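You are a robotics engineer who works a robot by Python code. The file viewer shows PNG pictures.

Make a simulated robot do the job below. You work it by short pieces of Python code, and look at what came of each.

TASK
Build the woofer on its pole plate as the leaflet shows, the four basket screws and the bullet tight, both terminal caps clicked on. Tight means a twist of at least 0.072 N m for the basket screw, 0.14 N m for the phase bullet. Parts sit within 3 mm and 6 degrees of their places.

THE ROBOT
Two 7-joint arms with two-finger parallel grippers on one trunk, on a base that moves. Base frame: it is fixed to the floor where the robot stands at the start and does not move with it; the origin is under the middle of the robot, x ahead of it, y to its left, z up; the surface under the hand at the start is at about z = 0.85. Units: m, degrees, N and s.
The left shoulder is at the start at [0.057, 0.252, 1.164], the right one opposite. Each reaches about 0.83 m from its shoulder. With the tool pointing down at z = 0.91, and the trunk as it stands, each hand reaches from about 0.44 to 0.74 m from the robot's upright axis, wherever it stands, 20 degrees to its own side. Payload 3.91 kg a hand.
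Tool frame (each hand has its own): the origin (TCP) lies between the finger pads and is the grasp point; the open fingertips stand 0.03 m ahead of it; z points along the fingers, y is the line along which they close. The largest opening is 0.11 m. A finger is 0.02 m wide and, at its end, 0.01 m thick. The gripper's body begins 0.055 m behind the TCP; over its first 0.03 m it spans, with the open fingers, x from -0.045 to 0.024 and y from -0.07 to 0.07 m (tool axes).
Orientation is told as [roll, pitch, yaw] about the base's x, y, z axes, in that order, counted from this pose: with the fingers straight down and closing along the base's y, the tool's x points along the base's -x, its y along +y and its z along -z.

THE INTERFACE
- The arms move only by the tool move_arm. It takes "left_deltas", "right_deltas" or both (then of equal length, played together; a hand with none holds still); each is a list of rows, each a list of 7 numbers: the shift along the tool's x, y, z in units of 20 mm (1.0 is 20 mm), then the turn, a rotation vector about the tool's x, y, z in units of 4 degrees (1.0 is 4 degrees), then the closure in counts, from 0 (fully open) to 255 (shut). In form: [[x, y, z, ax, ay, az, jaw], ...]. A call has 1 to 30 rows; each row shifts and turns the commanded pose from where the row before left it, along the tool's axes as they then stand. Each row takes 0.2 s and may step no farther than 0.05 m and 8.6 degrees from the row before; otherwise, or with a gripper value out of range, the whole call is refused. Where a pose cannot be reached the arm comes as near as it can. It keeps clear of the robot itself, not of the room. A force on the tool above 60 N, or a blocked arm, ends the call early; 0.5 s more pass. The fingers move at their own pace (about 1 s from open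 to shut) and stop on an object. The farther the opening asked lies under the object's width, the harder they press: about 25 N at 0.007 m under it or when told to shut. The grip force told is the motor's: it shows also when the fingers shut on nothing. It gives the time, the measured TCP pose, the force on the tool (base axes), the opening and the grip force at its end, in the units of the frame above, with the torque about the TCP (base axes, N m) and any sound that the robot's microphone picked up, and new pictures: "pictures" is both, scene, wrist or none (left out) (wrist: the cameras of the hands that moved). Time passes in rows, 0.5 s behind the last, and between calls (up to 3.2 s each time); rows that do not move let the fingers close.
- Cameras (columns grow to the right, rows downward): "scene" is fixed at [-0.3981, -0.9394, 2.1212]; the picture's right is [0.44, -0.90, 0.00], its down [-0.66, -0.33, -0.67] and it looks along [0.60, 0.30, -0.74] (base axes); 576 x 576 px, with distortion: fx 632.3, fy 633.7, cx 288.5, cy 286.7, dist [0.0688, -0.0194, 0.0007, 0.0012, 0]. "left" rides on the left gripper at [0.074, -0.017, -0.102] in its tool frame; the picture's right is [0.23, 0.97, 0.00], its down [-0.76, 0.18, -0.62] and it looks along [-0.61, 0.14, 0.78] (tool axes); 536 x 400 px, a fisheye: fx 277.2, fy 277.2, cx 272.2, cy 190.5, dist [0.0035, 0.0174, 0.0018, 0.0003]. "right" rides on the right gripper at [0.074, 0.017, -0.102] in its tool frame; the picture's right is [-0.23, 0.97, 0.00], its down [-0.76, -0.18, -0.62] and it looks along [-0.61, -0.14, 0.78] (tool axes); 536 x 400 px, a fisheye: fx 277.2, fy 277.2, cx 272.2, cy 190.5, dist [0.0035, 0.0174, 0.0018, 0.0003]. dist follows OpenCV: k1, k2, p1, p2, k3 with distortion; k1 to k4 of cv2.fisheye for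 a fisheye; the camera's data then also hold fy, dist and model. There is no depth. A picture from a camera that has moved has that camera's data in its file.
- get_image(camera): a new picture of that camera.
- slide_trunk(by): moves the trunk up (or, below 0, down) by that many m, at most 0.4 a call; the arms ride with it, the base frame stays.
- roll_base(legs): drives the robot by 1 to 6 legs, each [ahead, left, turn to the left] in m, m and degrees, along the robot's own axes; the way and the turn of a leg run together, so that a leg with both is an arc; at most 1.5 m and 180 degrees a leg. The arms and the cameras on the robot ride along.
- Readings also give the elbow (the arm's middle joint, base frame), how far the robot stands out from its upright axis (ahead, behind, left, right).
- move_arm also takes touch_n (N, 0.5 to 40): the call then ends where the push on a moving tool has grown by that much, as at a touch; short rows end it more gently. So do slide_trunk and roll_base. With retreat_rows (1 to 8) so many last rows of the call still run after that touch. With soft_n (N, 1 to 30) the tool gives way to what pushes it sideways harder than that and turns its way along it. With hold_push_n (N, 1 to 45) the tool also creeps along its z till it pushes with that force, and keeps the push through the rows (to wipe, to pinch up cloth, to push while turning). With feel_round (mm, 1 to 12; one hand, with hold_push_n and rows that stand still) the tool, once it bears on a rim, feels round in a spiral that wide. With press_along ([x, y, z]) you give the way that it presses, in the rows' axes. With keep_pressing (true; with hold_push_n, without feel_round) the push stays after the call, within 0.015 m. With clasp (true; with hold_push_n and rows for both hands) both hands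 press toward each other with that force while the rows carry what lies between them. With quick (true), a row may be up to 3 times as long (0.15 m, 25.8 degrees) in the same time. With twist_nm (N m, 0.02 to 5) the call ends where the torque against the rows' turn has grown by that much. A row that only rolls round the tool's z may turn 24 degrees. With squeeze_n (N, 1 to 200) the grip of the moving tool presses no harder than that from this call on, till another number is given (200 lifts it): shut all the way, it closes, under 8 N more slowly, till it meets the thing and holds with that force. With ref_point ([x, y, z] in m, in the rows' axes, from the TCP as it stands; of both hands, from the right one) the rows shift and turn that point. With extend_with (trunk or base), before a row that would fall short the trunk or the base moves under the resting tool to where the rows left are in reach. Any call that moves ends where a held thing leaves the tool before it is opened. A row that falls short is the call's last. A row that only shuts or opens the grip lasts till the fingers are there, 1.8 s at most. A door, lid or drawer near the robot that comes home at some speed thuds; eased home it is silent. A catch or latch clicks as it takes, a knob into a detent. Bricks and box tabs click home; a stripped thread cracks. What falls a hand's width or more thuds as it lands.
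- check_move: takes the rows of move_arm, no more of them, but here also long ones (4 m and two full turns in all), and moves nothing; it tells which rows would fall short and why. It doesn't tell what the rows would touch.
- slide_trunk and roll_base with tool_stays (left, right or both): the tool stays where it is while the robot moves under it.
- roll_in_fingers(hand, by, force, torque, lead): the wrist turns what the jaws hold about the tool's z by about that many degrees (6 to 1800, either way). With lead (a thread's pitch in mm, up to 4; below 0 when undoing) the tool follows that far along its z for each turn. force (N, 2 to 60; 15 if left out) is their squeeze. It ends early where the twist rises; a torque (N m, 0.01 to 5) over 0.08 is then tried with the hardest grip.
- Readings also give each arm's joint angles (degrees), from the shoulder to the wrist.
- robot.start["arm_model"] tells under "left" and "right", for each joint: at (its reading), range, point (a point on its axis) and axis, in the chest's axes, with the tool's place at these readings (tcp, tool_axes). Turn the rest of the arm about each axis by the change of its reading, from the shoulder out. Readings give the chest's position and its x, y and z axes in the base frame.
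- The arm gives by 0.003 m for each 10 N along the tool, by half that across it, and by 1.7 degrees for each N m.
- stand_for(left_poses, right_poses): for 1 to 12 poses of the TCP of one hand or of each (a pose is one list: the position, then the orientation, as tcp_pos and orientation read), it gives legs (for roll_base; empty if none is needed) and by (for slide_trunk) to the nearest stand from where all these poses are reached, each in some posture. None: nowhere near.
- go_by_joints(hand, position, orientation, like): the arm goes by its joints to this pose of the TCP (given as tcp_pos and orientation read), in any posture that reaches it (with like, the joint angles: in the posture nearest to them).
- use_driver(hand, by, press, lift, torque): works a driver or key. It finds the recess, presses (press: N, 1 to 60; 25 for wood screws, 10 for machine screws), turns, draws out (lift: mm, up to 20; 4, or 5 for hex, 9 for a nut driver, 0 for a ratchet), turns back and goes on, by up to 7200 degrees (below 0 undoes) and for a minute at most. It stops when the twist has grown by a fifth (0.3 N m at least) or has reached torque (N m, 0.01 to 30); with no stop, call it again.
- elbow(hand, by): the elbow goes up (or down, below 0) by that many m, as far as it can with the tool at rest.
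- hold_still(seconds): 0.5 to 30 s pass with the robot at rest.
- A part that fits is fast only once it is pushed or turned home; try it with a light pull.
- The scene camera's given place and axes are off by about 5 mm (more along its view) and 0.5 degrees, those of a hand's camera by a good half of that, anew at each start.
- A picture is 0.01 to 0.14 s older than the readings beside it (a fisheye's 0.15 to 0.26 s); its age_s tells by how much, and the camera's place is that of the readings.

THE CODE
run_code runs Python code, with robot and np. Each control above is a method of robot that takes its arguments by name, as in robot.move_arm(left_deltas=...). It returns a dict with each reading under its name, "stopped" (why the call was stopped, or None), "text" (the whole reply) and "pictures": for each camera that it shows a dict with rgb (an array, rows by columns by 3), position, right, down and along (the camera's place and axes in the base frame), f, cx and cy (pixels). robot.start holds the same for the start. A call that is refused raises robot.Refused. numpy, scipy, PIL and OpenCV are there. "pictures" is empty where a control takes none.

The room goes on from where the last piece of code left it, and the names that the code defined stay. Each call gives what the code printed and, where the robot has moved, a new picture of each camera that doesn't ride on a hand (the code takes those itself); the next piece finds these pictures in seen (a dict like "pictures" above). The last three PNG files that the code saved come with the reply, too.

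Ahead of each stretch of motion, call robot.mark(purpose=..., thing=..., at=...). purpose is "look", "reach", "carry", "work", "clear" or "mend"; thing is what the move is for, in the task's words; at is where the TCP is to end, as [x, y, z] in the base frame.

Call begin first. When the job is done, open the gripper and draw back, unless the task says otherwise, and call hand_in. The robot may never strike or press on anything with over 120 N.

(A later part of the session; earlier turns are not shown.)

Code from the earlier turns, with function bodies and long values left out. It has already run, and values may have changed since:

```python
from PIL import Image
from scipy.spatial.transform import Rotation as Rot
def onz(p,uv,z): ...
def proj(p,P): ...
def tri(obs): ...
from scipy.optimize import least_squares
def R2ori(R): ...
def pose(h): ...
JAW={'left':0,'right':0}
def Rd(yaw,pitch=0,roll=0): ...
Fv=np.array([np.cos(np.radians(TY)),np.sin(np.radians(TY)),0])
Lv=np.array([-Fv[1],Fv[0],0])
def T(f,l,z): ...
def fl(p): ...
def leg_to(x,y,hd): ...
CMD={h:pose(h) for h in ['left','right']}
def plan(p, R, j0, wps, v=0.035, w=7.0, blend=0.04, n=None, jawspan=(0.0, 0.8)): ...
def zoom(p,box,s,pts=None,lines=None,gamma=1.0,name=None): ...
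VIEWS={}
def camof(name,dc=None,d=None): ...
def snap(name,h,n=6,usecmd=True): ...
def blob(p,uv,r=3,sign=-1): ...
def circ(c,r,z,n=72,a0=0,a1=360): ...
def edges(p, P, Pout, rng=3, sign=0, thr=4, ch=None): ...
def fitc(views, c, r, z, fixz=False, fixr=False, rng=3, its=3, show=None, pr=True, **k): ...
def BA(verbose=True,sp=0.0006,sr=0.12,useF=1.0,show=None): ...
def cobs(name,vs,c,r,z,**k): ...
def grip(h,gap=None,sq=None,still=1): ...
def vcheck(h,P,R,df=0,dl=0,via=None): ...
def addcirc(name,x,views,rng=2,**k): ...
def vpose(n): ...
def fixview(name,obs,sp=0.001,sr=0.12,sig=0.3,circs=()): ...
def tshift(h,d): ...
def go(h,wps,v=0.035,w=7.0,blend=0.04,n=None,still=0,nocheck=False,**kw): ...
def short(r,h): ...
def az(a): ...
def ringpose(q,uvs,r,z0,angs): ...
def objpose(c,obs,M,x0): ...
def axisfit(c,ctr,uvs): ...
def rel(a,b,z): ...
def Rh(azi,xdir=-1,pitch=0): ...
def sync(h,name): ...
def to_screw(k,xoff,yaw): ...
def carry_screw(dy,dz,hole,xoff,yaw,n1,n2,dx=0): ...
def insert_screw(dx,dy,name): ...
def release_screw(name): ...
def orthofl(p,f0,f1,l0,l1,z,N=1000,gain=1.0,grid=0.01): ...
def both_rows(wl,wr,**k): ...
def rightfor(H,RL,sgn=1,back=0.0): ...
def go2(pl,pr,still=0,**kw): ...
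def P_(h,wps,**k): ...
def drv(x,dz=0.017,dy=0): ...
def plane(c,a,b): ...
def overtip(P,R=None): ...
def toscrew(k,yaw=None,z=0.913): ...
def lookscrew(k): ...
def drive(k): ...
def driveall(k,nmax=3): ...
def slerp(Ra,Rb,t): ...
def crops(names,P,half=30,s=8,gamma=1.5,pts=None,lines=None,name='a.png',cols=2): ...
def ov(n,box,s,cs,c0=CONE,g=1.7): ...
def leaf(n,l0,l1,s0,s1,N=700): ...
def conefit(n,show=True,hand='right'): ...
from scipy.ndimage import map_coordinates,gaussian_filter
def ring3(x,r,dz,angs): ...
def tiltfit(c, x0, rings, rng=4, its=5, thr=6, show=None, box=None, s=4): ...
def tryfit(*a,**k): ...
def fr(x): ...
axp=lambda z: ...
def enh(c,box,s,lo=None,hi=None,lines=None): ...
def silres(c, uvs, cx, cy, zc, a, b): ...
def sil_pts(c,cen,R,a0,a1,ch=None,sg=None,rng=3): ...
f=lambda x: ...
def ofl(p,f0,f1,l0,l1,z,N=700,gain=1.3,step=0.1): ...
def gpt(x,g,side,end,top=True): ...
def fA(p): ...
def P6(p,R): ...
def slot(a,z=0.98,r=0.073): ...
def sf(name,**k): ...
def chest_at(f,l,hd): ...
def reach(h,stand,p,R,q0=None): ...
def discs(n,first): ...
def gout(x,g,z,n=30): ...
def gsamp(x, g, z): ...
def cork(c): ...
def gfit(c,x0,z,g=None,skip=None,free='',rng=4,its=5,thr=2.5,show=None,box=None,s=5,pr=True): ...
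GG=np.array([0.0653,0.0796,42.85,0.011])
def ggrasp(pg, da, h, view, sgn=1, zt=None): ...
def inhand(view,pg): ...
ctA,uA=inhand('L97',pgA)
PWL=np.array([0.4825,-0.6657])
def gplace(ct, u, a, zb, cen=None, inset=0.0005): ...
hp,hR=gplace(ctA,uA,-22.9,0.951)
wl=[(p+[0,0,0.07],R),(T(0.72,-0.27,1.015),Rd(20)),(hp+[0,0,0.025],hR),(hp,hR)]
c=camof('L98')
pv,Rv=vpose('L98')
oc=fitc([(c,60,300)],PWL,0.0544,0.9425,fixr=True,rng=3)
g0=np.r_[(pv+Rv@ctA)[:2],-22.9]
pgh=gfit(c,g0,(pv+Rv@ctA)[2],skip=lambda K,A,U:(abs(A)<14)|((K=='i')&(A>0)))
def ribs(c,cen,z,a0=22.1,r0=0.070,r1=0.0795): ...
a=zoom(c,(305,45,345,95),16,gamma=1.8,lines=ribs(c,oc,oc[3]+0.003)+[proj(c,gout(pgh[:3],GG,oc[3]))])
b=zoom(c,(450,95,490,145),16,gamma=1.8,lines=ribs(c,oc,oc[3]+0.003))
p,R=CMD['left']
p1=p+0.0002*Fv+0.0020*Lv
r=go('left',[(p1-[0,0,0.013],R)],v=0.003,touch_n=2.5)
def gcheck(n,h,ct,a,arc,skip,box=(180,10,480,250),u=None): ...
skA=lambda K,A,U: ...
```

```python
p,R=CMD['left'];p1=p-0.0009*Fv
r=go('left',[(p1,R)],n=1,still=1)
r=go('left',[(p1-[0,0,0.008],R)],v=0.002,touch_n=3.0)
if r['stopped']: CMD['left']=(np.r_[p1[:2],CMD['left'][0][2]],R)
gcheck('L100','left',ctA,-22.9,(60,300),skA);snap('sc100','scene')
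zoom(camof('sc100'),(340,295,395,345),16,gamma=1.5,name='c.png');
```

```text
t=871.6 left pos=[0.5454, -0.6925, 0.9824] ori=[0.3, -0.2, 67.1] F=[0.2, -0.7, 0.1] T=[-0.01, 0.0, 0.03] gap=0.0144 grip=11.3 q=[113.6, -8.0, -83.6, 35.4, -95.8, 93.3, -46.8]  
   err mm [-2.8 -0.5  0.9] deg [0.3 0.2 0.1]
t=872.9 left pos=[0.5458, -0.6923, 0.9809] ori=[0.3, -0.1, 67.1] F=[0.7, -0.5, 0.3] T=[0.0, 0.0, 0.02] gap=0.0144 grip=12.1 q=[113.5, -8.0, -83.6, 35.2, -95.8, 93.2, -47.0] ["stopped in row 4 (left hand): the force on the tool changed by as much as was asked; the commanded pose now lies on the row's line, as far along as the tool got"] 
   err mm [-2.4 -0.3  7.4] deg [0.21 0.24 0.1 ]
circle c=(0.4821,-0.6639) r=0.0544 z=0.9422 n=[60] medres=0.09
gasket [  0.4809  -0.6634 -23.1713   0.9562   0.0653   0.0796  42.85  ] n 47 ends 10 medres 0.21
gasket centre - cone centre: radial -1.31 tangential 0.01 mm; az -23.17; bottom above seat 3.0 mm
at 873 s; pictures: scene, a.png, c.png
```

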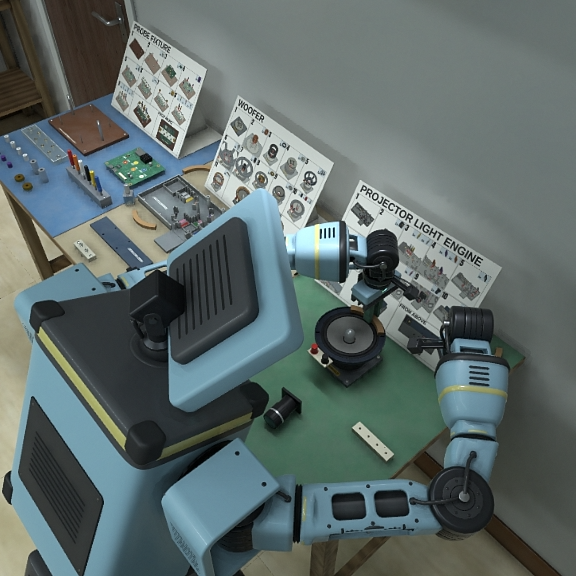

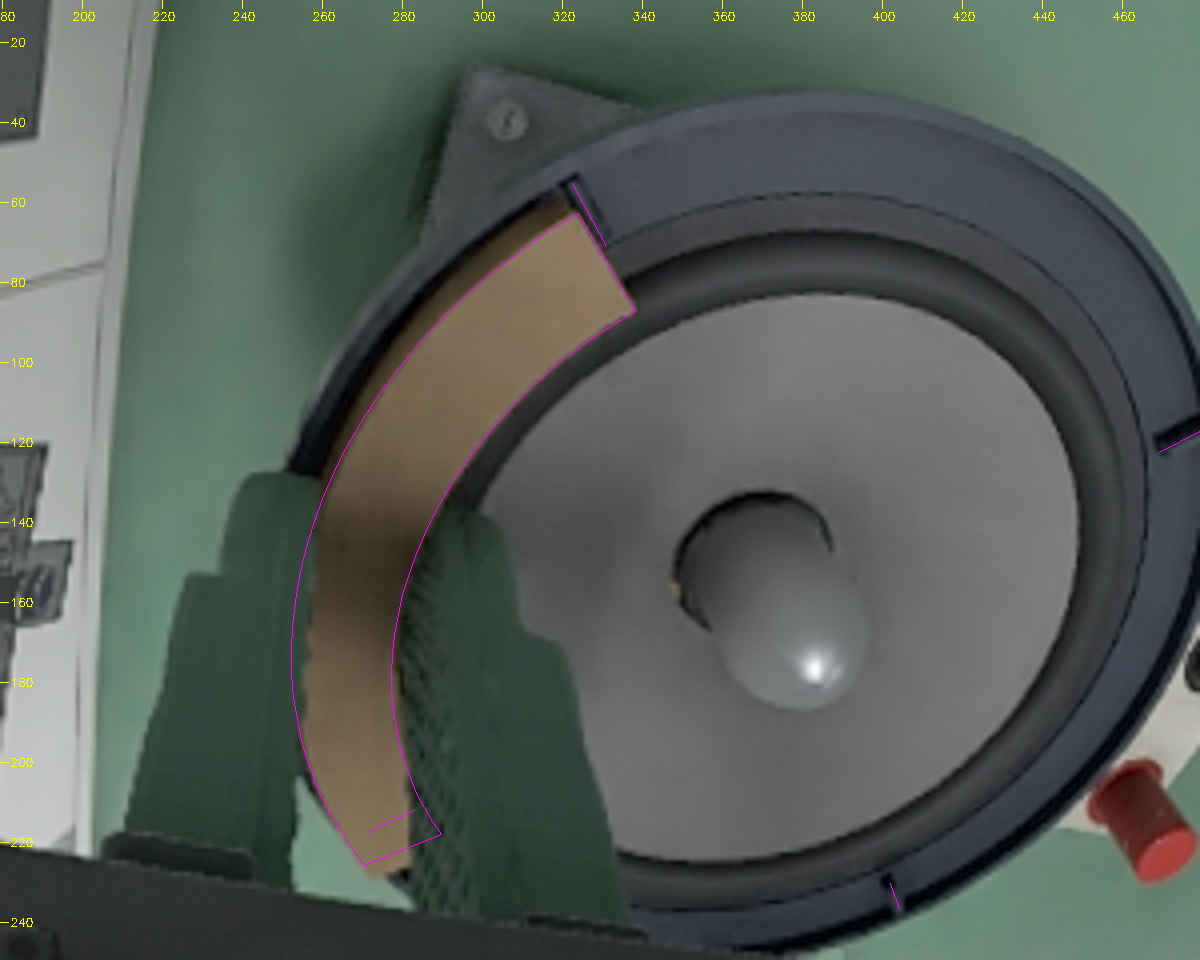

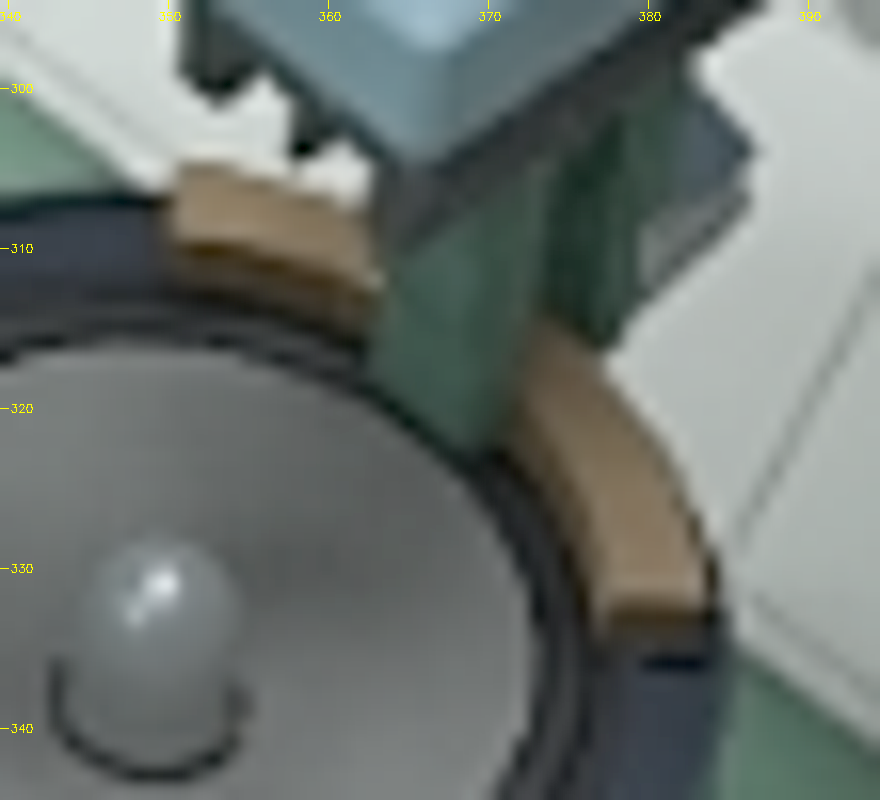

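```python
import inspect
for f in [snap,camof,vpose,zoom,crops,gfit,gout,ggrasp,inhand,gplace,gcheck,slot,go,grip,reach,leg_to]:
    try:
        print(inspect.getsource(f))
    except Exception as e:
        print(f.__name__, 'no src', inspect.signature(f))
print(CMD['left'], pose('left'), JAW)
print(ctA,uA)
```

```text
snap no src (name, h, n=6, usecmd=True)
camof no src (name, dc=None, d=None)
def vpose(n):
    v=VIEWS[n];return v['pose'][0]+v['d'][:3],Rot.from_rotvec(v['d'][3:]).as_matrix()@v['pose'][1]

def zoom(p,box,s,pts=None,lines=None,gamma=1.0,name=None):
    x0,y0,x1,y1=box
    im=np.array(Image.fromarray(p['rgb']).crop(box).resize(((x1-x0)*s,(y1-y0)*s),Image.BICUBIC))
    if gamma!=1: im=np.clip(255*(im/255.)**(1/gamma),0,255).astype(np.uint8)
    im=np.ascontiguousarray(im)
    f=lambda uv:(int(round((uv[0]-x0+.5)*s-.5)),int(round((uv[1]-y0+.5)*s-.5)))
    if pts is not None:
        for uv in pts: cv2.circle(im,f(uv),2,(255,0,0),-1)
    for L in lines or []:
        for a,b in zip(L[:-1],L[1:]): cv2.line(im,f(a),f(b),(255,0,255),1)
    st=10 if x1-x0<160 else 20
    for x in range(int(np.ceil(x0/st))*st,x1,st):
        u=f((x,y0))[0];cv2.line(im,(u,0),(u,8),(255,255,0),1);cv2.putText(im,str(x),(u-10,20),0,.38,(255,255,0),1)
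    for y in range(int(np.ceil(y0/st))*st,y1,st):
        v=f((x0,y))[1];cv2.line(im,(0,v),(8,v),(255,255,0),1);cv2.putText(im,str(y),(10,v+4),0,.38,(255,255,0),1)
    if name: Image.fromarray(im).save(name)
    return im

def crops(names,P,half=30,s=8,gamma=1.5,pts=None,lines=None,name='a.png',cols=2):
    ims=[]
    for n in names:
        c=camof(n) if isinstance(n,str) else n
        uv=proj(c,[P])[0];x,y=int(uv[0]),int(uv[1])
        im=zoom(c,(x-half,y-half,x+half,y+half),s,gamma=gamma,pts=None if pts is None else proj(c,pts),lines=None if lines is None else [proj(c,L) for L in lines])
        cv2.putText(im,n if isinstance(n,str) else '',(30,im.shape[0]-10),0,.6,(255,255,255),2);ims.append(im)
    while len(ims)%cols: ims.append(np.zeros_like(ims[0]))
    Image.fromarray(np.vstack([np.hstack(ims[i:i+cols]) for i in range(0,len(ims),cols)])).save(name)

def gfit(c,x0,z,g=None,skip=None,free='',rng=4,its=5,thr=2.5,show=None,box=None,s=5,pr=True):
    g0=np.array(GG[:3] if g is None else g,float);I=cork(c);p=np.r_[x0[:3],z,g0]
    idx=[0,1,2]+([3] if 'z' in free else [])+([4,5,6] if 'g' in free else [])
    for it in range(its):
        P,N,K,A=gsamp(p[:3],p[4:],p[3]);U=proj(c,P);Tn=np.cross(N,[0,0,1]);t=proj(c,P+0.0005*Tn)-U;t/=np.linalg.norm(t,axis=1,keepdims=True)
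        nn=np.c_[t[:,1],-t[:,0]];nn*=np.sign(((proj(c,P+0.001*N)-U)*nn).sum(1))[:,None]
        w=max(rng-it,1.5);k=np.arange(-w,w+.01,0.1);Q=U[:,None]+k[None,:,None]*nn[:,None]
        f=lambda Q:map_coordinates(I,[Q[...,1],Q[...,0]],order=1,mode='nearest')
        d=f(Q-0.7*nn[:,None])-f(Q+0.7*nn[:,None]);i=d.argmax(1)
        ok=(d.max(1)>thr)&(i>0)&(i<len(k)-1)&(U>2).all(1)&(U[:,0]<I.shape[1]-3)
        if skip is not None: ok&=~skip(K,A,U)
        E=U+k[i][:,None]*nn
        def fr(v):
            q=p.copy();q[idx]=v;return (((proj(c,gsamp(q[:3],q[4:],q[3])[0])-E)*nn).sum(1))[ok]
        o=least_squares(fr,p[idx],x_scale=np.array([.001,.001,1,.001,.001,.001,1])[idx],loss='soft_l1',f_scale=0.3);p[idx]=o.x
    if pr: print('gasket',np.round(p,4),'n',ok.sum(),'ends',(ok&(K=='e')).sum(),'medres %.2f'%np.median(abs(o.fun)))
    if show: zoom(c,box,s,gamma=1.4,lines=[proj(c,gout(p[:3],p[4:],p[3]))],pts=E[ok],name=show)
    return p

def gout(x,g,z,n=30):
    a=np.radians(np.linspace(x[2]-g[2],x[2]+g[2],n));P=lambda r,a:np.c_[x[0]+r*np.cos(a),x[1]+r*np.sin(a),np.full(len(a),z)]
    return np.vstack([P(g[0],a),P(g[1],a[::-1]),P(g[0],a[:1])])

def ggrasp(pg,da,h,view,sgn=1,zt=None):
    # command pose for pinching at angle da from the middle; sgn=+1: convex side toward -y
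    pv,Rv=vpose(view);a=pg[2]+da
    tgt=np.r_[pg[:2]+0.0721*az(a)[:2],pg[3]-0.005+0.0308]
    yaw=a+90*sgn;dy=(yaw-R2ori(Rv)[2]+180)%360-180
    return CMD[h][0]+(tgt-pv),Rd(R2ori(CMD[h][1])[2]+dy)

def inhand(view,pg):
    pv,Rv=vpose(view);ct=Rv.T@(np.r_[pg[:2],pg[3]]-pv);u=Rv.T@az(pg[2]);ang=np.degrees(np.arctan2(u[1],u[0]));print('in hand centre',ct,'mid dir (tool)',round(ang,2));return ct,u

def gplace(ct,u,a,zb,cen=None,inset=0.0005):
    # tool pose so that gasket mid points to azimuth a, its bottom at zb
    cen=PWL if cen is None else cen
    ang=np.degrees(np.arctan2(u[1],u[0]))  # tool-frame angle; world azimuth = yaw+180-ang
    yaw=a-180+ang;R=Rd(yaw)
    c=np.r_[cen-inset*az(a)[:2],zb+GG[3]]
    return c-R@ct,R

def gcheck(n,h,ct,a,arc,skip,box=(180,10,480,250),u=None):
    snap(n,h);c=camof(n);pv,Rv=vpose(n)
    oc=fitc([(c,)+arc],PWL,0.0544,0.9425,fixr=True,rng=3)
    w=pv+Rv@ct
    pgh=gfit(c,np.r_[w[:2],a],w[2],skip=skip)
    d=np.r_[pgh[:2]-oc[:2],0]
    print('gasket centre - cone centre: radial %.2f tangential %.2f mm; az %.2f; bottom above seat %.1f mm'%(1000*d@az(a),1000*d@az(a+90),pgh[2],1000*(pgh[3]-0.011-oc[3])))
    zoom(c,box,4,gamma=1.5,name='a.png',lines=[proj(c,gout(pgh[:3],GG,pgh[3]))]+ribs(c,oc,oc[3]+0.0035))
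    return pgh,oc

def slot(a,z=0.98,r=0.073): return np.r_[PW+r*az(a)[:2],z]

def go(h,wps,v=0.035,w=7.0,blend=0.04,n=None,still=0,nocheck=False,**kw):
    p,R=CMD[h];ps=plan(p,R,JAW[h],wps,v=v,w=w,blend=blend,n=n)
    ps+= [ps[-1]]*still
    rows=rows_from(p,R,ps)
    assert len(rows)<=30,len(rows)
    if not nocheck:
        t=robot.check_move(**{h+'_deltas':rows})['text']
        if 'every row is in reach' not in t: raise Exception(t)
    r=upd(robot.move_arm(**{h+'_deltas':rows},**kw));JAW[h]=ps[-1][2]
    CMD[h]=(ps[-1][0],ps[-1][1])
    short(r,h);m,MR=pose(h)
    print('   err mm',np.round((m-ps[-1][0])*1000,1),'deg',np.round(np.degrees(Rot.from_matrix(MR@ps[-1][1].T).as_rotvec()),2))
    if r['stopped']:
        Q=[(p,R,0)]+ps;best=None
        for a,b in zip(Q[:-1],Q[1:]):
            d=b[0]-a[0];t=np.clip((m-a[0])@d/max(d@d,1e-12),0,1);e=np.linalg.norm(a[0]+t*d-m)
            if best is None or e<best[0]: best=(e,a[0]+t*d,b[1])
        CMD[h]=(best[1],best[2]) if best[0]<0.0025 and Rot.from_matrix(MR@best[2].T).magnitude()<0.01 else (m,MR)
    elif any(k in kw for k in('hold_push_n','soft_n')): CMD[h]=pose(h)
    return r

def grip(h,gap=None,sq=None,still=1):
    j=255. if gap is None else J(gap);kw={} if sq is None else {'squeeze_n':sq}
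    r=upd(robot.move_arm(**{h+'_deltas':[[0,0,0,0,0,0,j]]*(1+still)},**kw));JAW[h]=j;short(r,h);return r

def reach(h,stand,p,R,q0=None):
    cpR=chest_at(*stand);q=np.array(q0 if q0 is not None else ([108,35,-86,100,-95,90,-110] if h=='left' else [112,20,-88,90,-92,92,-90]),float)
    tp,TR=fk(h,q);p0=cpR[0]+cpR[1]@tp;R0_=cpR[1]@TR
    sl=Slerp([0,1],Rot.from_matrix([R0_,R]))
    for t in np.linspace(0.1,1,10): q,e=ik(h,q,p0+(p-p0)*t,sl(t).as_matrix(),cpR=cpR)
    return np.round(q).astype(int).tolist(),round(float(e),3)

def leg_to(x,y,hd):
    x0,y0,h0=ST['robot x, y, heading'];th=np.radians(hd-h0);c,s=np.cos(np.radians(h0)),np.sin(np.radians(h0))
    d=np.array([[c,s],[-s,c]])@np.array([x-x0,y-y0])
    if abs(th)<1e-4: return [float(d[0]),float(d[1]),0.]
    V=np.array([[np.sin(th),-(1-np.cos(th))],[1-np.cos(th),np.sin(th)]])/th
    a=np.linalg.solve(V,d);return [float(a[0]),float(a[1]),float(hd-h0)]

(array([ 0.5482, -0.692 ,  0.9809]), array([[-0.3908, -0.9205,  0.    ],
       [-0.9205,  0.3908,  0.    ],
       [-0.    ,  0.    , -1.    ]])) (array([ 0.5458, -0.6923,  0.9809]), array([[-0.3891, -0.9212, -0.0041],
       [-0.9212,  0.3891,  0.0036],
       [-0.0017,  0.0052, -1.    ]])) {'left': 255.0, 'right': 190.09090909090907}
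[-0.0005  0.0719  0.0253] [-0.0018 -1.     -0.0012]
at 873 s; pictures: none, as the robot has not moved
```

```python
snap('L101','left');snap('sc101','scene')
c=camof('L101')
print(c['rgb'].shape)
zoom(c,(0,0,536,400),2,gamma=1.4,name='a.png')
s=camof('sc101')
uv=proj(s,[np.r_[PWL,0.945]])[0];x,y=int(uv[0]),int(uv[1])
zoom(s,(x-50,y-50,x+50,y+50),9,gamma=1.4,name='b.png')
zoom(c,(190,130,370,270),6,gamma=1.6,name='c.png')
```

```text
(400, 536, 3)
at 873 s; pictures: a.png, b.png, c.png
```

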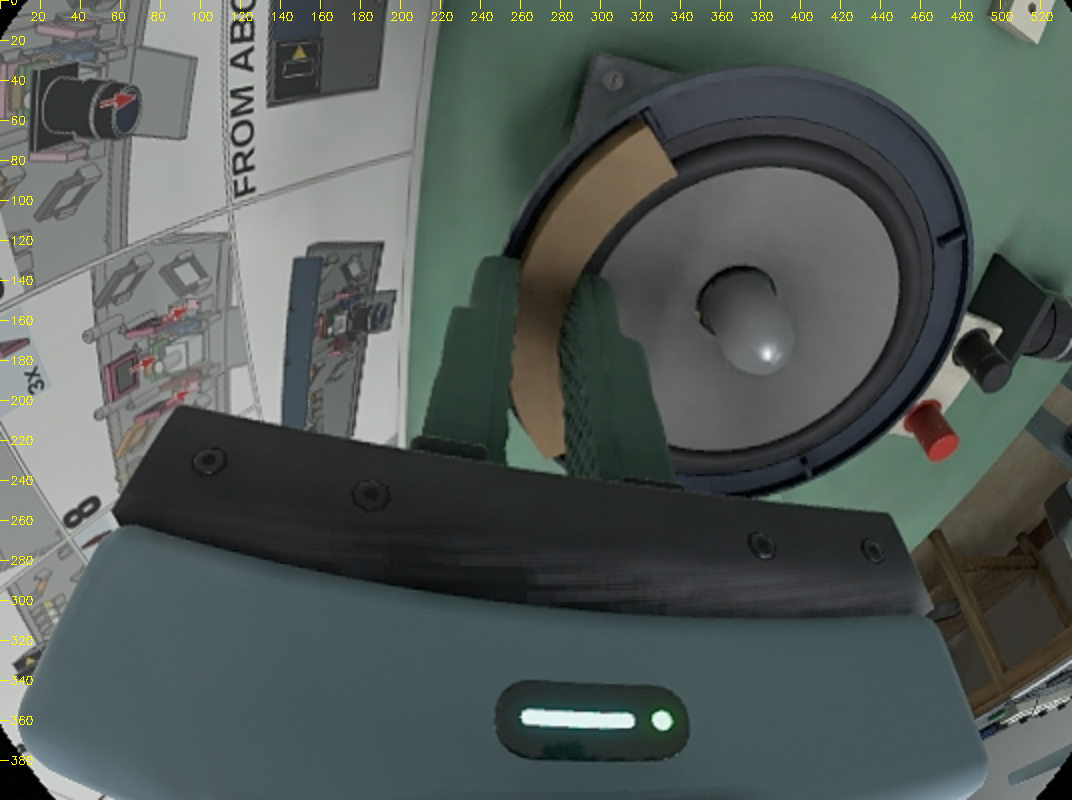

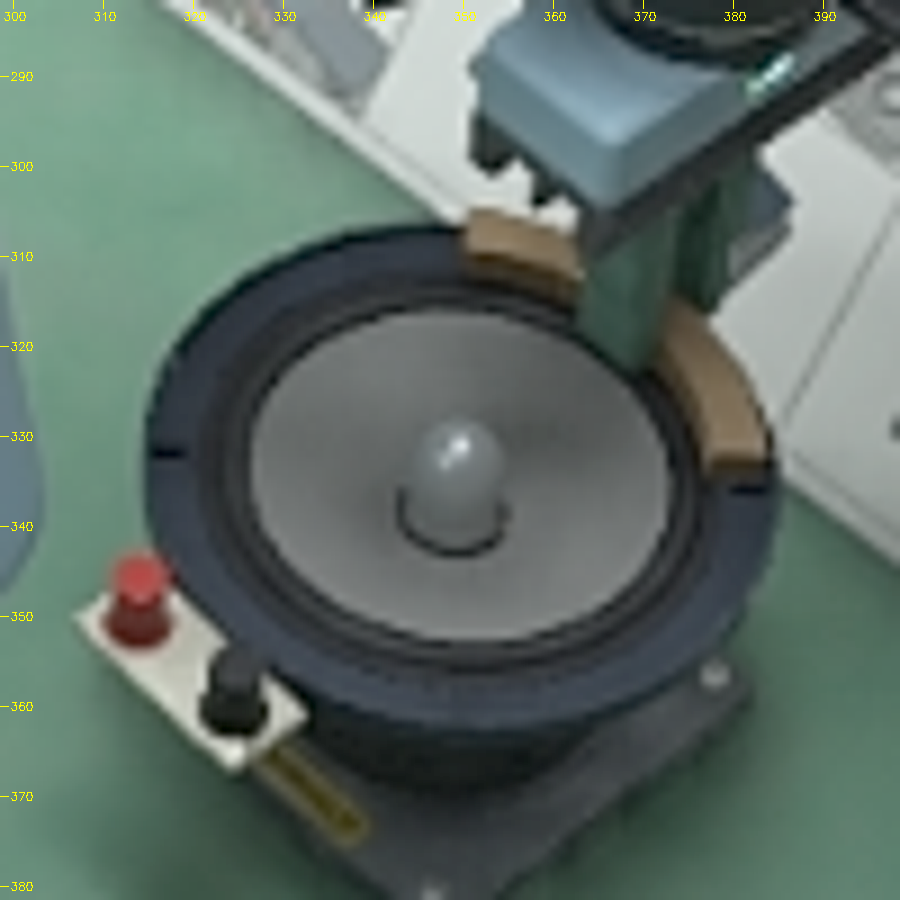

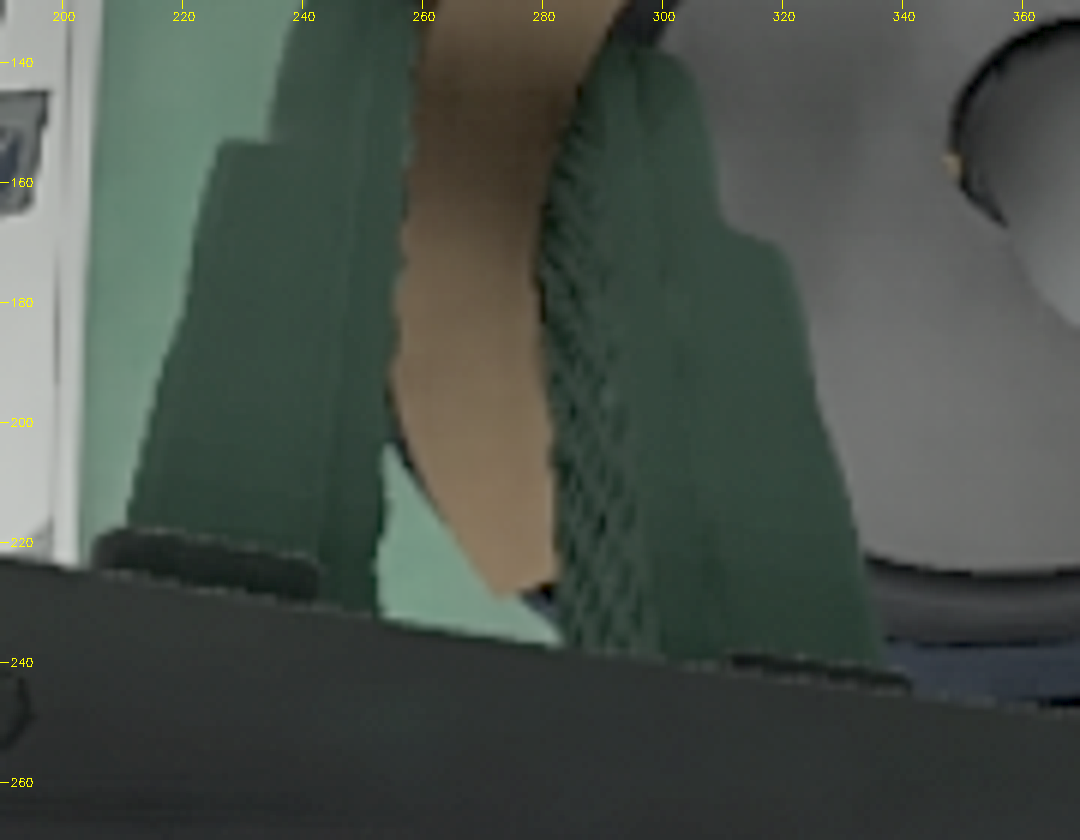

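```python
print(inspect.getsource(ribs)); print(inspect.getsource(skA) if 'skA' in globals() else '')
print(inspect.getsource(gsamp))
c=camof('L101')
zoom(c,(300,40,360,100),14,gamma=1.8,name='a.png')
zoom(s,(338,296,372,322),26,gamma=1.8,name='b.png')
zoom(s,(364,316,394,342),26,gamma=1.8,name='c.png')
print([k for k in VIEWS.keys()][-20:])
```

```text
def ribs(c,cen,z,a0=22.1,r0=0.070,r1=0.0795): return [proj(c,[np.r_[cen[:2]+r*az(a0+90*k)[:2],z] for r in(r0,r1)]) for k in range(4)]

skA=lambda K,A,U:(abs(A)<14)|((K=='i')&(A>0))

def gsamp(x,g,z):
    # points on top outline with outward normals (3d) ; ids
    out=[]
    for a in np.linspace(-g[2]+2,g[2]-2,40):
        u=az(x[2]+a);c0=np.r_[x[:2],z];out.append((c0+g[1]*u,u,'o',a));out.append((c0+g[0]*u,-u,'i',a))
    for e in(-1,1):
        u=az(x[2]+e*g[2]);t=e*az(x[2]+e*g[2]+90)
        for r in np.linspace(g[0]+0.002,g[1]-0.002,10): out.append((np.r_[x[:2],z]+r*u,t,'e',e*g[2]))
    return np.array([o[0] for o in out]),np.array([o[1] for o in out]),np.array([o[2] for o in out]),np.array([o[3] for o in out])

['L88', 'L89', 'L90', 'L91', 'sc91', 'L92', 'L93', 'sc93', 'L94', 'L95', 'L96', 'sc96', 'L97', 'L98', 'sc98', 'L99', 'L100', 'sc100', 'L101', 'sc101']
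at 873 s; pictures: a.png, b.png, c.png
```

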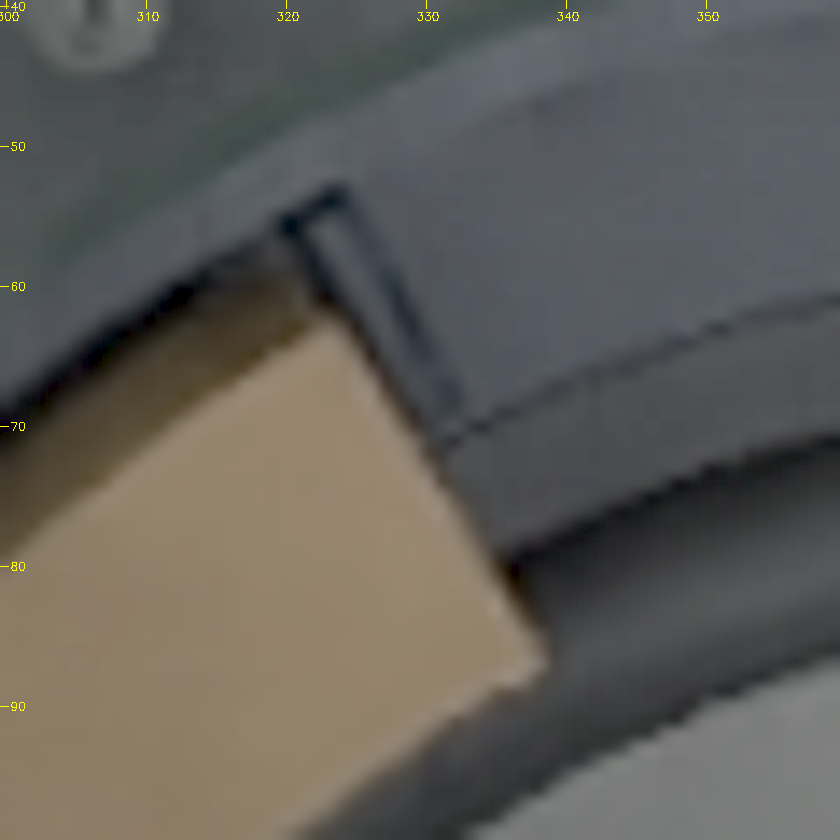

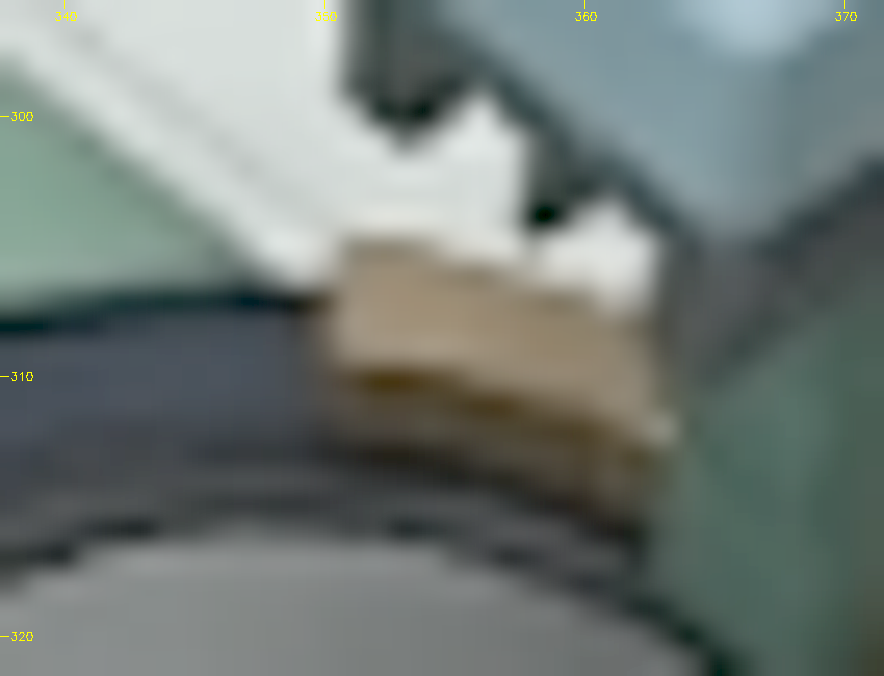

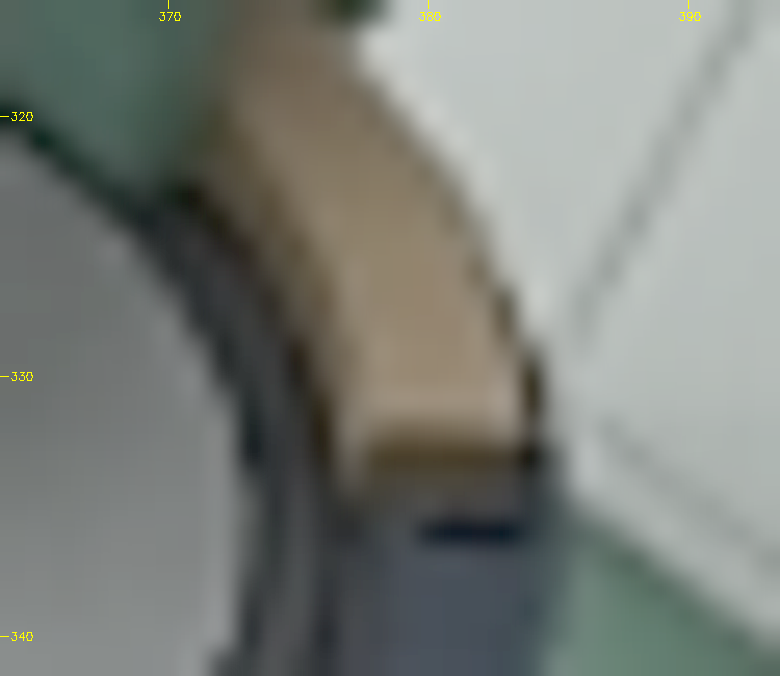

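```python
def gfit6(c,x0,z,skip=None,rng=5,its=6,thr=2.5,show=None,box=None,s=5,free=(0,1,2,3,4,5),t0=(0,0)):
    # p: cx,cy,az,z,tilt about radial axis (deg,+ raises +A end), tilt about tangential (deg,+ raises the middle/outer)
    I=cork(c);p=np.r_[x0[:3],z,t0];idx=list(free)
    def model(q):
        P,N,K,A=gsamp(q[:3],GG[:3],q[3]);m=np.r_[q[:2],q[3]]+0.0724*az(q[2])
        Rt=Rot.from_rotvec(np.radians(q[4])*az(q[2])-np.radians(q[5])*az(q[2]+90)).as_matrix()
        return (P-m)@Rt.T+m,N@Rt.T,K,A
    for it in range(its):
        P,N,K,A=model(p);U=proj(c,P);Tn=np.cross(N,[0,0,1]);t=proj(c,P+0.0005*Tn)-U;t/=np.linalg.norm(t,axis=1,keepdims=True)
        nn=np.c_[t[:,1],-t[:,0]];nn*=np.sign(((proj(c,P+0.001*N)-U)*nn).sum(1))[:,None]
        w=max(rng-it,1.5);k=np.arange(-w,w+.01,0.1);Q=U[:,None]+k[None,:,None]*nn[:,None]
        f=lambda Q:map_coordinates(I,[Q[...,1],Q[...,0]],order=1,mode='nearest')
        d=f(Q-0.7*nn[:,None])-f(Q+0.7*nn[:,None]);i=d.argmax(1)
        ok=(d.max(1)>thr)&(i>0)&(i<len(k)-1)&(U>2).all(1)
        if skip is not None: ok&=~skip(K,A,U)
        E=U+k[i][:,None]*nn
        def fr(v):
            q=p.copy();q[idx]=v;return (((proj(c,model(q)[0])-E)*nn).sum(1))[ok]
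        o=least_squares(fr,p[idx],x_scale=np.array([.001,.001,1,.001,1,1])[idx],loss='soft_l1',f_scale=0.3);p[idx]=o.x
    P,N,K,A=model(p)
    print(np.round(p,4),'n',ok.sum(),'medres %.2f'%np.median(abs(o.fun)),'end z',np.round([P[(K=='e')&(A<0)][:,2].mean(),P[(K=='e')&(A>0)][:,2].mean()],4))
    if show: zoom(c,box,s,gamma=1.4,pts=np.vstack([E[ok]]),lines=[proj(c,P[K=='o']),proj(c,P[K=='i'])],name=show)
    return p
sk2=lambda K,A,U:((abs(A)<14)|((K=='i')&(A>0))|((K=='e')&(A>0)&(U[:,0]>280)))
for n in ['L97','L98','L99','L100','L101']:
    c=camof(n);pv,Rv=vpose(n);w=pv+Rv@ctA
    print(n,np.round(pv,4),np.round(w,4))
    try:
        p=gfit6(c,np.r_[w[:2],R2ori(Rv)[2]-90],w[2],skip=sk2,free=(0,1,2,4),show='a.png',box=(230,40,360,250))
        p=gfit6(c,np.r_[w[:2],R2ori(Rv)[2]-90],w[2],skip=sk2,free=(0,1,2,3,4))
    except Exception as e: print(e)
```

```text
L97 [ 0.5671 -0.4041  0.8861] [ 0.5951 -0.3378  0.8609]
[   0.5955   -0.3378 -112.6508    0.8609    0.5029    0.    ] n 51 medres 0.11 end z [0.8604 0.8613]
[   0.5951   -0.3378 -112.4419    0.8616   -0.1136    0.    ] n 50 medres 0.11 end z [0.8617 0.8615]
L98 [ 0.5471 -0.6943  0.9866] [ 0.481  -0.6657  0.9615]
[  0.4806  -0.6653 -22.7529   0.9615   1.7131   0.    ] n 51 medres 0.12 end z [0.96   0.9629]
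[  0.4805  -0.6655 -22.633    0.9618   1.4043   0.    ] n 51 medres 0.10 end z [0.9606 0.963 ]
L99 [ 0.5476 -0.6927  0.9816] [ 0.4816 -0.6641  0.9566]
[  0.4812  -0.6637 -22.961    0.9566   3.3099   0.    ] n 52 medres 0.17 end z [0.9537 0.9594]
[  0.4811  -0.6646 -22.5105   0.958    2.0464   0.    ] n 52 medres 0.11 end z [0.9563 0.9598]
L100 [ 0.5467 -0.6921  0.9813] [ 0.4806 -0.6635  0.9562]
[  0.4802  -0.6632 -22.8408   0.9562   3.3297   0.    ] n 52 medres 0.20 end z [0.9533 0.959 ]
[  0.4801  -0.6644 -22.2922   0.9582   1.6344   0.    ] n 52 medres 0.11 end z [0.9568 0.9596]
L101 [ 0.5467 -0.6921  0.9813] [ 0.4806 -0.6635  0.9562]
[  0.4801  -0.6632 -22.8337   0.9562   3.3903   0.    ] n 52 medres 0.21 end z [0.9533 0.9591]
[  0.4801  -0.6642 -22.3731   0.9578   1.9246   0.    ] n 52 medres 0.10 end z [0.9562 0.9595]
at 873 s; pictures: a.png
```

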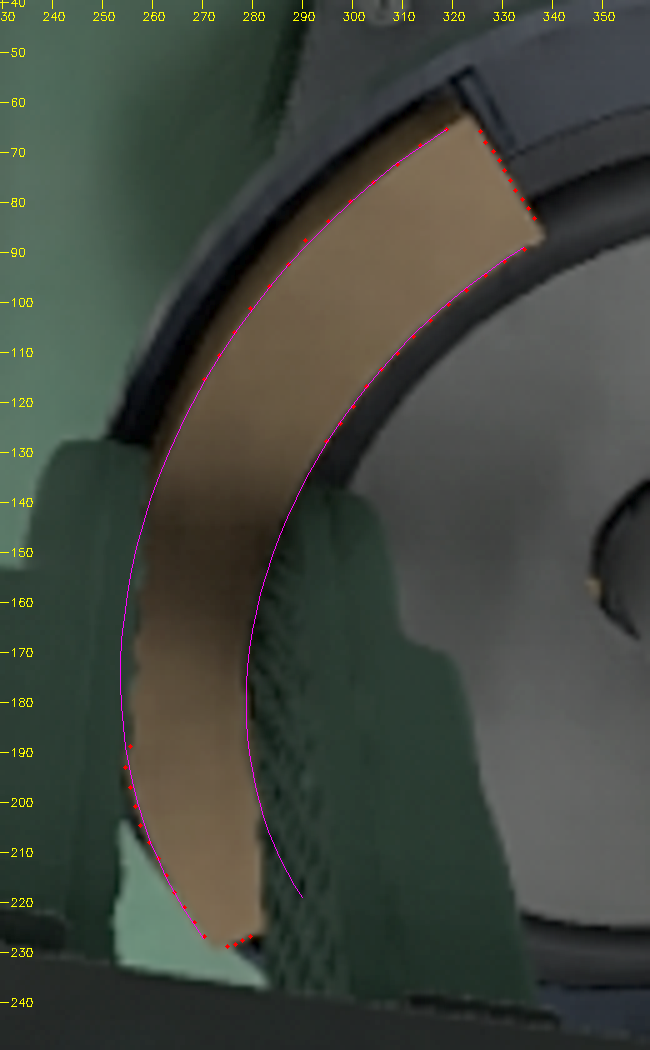

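```python
ims=[zoom(camof(n),(338,298,366,320),18,gamma=2.0) for n in ['sc93','sc96','sc98','sc100','sc101']]
ims.append(np.zeros_like(ims[0]))
Image.fromarray(np.vstack([np.hstack(ims[0:2]),np.hstack(ims[2:4]),np.hstack(ims[4:6])])).save('a.png')
c=camof('L101')
oc=fitc([(c,-100,200)],PWL,0.0544,0.9425,fixr=True,rng=3) if False else None
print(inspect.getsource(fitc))
```

```text
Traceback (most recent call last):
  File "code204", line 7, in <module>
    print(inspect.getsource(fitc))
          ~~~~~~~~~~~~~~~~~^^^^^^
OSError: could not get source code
at 873 s; pictures: a.png
```

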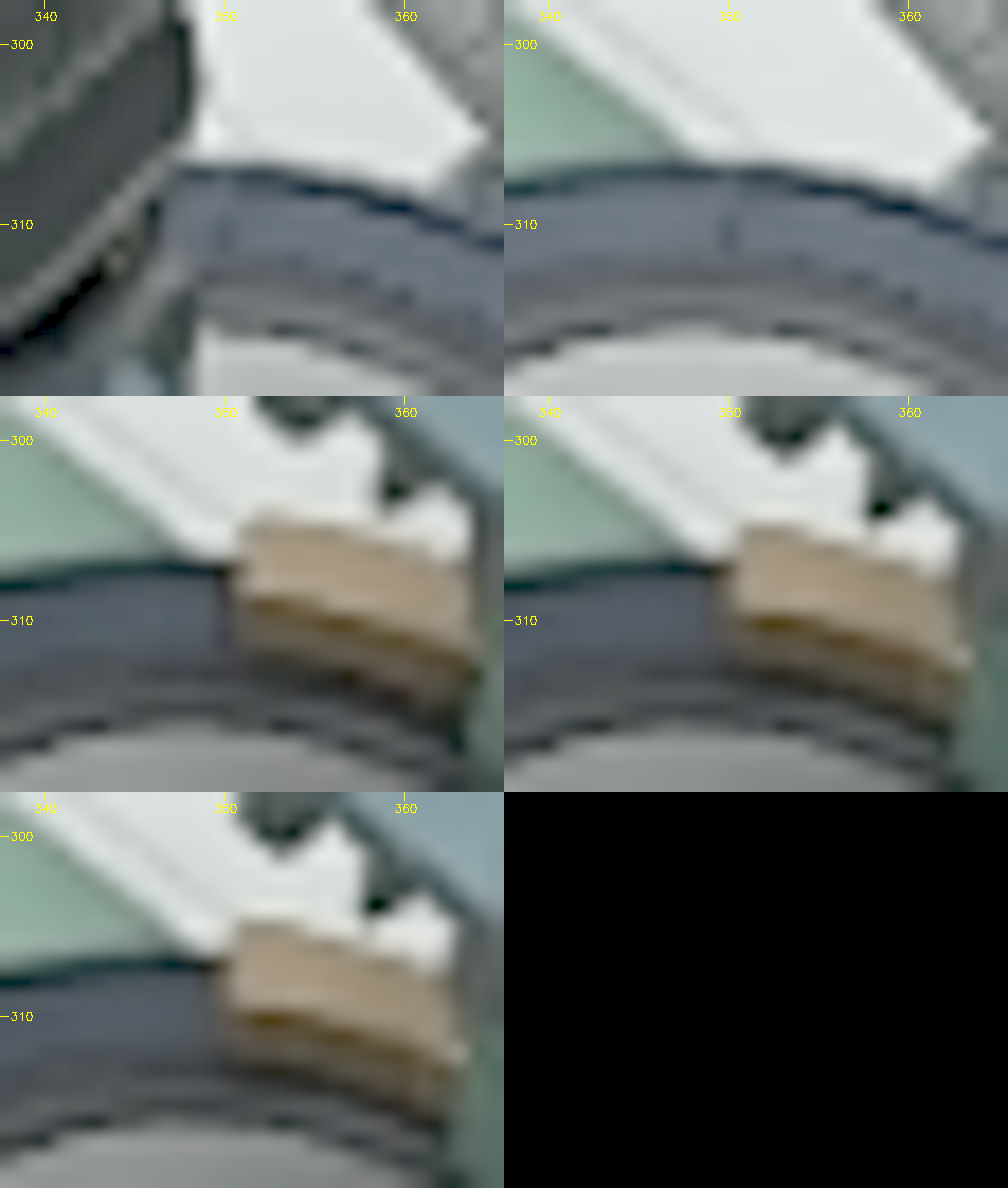

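```python
c=camof('L101')
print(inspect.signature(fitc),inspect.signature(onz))
oc=fitc([(c,-170,-60),(c,70,190)],PWL,0.0544,0.9425,fixr=True,rng=3)
print(oc)
def pol(uv,z,cen):
    p=onz(c,uv,z) if np.ndim(uv)==1 else None
    d=p[:2]-cen[:2];return round(1000*np.linalg.norm(d),1),round(np.degrees(np.arctan2(d[1],d[0])),2)
zs=oc[3]
for nm,uv,z in [('g outer top',(323.2,62.0),0.9565),('g inner top',(338.5,86.8),0.9565),('g outer bottom',(320.3,58.3),0.9455),
  ('rib top outer L',(321.3,56.0),zs+0.0035),('rib top outer R',(323.8,54.6),zs+0.0035),('rib top inner R',(332.5,69.5),zs+0.0035),('rib base outer L',(319.8,55.6),zs),('rib base outer R',(323.8,53.0),zs),('lip base',(310,61.0),zs)]:
    try: print(nm,pol(np.array(uv),z,oc))
    except Exception as e: print(nm,e)
```

```text
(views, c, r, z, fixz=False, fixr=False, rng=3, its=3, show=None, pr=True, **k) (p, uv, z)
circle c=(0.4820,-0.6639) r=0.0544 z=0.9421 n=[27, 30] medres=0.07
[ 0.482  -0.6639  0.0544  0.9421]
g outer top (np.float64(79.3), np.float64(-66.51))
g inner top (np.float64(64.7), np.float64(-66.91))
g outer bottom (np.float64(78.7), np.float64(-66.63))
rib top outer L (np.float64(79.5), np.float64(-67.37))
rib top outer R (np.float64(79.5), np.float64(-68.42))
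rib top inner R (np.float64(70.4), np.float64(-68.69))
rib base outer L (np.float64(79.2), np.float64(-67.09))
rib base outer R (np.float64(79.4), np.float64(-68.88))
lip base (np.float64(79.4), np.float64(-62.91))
at 873 s; pictures: none, as the robot has not moved
```

```python
s=camof('sc101');s0=camof('sc96')
os_=fitc([(s0,0,360)],PWL,0.0544,0.9421,fixr=True,fixz=True,rng=3)
dS=np.r_[oc[:2]-os_[:2],0];print('scene offset',dS)
s2=dict(s);s2['position']=np.array(s['position'])+dS
def polp(p,cen):
    d=p[:2]-cen[:2];return 'r %.1f az %.2f z %.4f'%(1000*np.linalg.norm(d),np.degrees(np.arctan2(d[1],d[0])),p[2])
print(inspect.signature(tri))
def tri2(pairs):
    A=np.zeros((3,3));b=np.zeros(3)
    for cam,uv in pairs:
        o=np.array(cam['position']);d=onz(cam,np.array(uv,float),0.9)-o;d/=np.linalg.norm(d);M=np.eye(3)-np.outer(d,d);A+=M;b+=M@o
    p=np.linalg.solve(A,b);return p,[np.round(proj(cam,[p])[0]-uv,2) for cam,uv in pairs]
for nm,a,b in [('far outer top',(272.8,229.2),(350.5,304.6)),('near outer top',(323.2,62.0),(383.3,332.3)),('near inner top',(338.5,86.8),(376.6,332.2))]:
    p,e=tri2([(c,a),(s2,b)]);print(nm,polp(p,oc),e)
print('far rib in scene',polp(onz(s2,np.array([350.0,310.6]),0.9438),oc),' near rib',polp(onz(s2,np.array([381.5,336.0]),0.9438),oc))
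p6=gfit6(c,np.r_[0.4801,-0.6642,-22.4],0.9578,skip=sk2,free=(0,1,2,3,4,5))
p5=gfit6(c,np.r_[0.4801,-0.6642,-22.4],0.9578,skip=sk2,free=(0,1,2,3,4))
def gpts(q):
    P=gout(q[:3],GG,q[3]);m=np.r_[q[:2],q[3]]+0.0724*az(q[2])
    Rt=Rot.from_rotvec(np.radians(q[4])*az(q[2])-np.radians(q[5])*az(q[2]+90)).as_matrix();return (P-m)@Rt.T+m
for q in (p5,p6):
    G=gpts(q);print([polp(G[i],oc) for i in (0,15,29,30,45,59)])
zoom(s2,(340,296,394,342),16,gamma=1.8,lines=[proj(s2,gpts(p5))]+ribs(s2,oc,0.9456),name='a.png')
```

```text
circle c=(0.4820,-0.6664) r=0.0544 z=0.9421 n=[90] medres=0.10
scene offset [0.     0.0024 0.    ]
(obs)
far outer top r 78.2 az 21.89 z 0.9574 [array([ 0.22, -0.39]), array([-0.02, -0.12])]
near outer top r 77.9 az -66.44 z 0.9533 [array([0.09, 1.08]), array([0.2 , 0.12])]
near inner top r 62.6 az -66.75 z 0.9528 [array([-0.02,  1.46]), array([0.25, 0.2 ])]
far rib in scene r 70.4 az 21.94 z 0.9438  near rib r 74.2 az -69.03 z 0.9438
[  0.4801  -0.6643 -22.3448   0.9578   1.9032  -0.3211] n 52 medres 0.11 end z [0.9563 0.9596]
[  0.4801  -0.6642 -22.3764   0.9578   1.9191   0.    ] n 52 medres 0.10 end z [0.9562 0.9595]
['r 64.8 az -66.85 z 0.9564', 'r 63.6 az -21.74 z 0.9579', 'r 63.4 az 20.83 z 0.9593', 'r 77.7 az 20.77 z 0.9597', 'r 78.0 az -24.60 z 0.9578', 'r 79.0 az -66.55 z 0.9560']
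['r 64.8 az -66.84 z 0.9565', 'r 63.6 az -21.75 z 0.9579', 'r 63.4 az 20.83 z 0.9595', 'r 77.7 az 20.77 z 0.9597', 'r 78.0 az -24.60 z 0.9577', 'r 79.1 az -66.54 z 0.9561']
at 873 s; pictures: a.png
```

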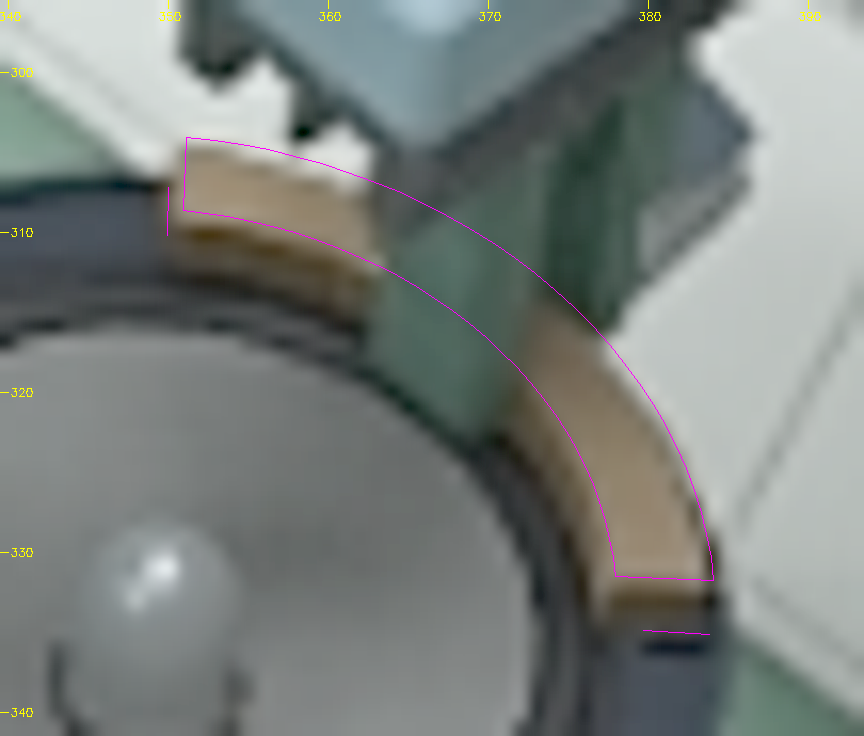

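```python
p,R=CMD['left']
Rz=Rot.from_euler('z',-0.7,degrees=True).as_matrix();cen=np.r_[PWL,p[2]]
p1=cen+Rz@(p+0.0016*az(-22.9)-cen);R1=Rz@R
robot.mark(purpose='carry',thing='gasket segment',at=[float(x) for x in p1-[0,0,0.003]])
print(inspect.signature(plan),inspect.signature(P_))
print(p1,R2ori(R1))
```

```text
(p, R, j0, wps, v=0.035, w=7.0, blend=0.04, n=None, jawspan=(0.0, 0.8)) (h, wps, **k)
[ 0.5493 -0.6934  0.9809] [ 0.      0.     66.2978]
at 873 s; pictures: none, as the robot has not moved
```

```python
for w in ([(p1,R1,None)],[(p1,R1)]):
    try:
        ps=plan(p,R,255.,w,n=2);print(len(w[0]),[(np.round(a,4),np.round(R2ori(b),2),c_) for a,b,c_ in ps])
    except Exception as e: print(len(w[0]),repr(e))
```

```text
3 [(array([ 0.5487, -0.6927,  0.9809]), array([ 0.  ,  0.  , 66.65]), 255.0), (array([ 0.5493, -0.6934,  0.9809]), array([ 0. ,  0. , 66.3]), 255.0)]
2 [(array([ 0.5487, -0.6927,  0.9809]), array([ 0.  ,  0.  , 66.65]), 255.0), (array([ 0.5493, -0.6934,  0.9809]), array([ 0. ,  0. , 66.3]), 255.0)]
at 873 s; pictures: none, as the robot has not moved
```

```python
r=go('left',[(p1,R1),(p1-[0,0,0.005],R1)],v=0.0012,blend=0.0003,touch_n=3)
if r['stopped']: CMD['left']=(np.r_[p1[:2],CMD['left'][0][2]],R1)
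print(CMD['left'][0])
snap('L102','left');snap('sc102','scene')
c=camof('L102');s=camof('sc102')
oc=fitc([(c,-170,-60),(c,70,190)],PWL,0.0544,0.9425,fixr=True,rng=3)
pv,Rv=vpose('L102');w=pv+Rv@ctA
p5=gfit6(c,np.r_[w[:2],-23.3],w[2],skip=sk2,free=(0,1,2,4));G=gpts(p5);print([polp(G[i],oc) for i in (0,15,29,30,45,59)])
zoom(c,(230,40,360,250),5,gamma=1.6,name='a.png')
Image.fromarray(np.hstack([zoom(camof(n),(340,296,394,342),11,gamma=1.8) for n in('sc101','sc102')])).save('b.png')
```

```text
t=874.8 left pos=[0.5475, -0.6942, 0.9796] ori=[0.2, 0.0, 66.7] F=[-0.3, -0.8, 1.3] T=[-0.03, 0.02, 0.01] gap=0.0144 grip=12.6 q=[113.4, -8.8, -83.7, 33.6, -95.8, 93.0, -48.3] ["stopped in row 7 (left hand): the force on the tool changed by as much as was asked; the commanded pose now lies on the row's line, as far along as the tool got"] 
   err mm [-1.8 -0.8  3.7] deg [0.08 0.18 0.4 ]
[ 0.5493 -0.6934  0.9796]
circle c=(0.4828,-0.6640) r=0.0544 z=0.9426 n=[27, 30] medres=0.09
[  0.4821  -0.6642 -23.1895   0.9545   2.3357   0.    ] n 52 medres 0.20 end z [0.9525 0.9565]
['r 65.2 az -66.62 z 0.9527', 'r 64.8 az -22.12 z 0.9546', 'r 64.6 az 19.63 z 0.9563', 'r 78.9 az 19.63 z 0.9567', 'r 79.1 az -25.02 z 0.9544', 'r 79.5 az -66.51 z 0.9523']
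at 875 s; pictures: scene, a.png, b.png
```

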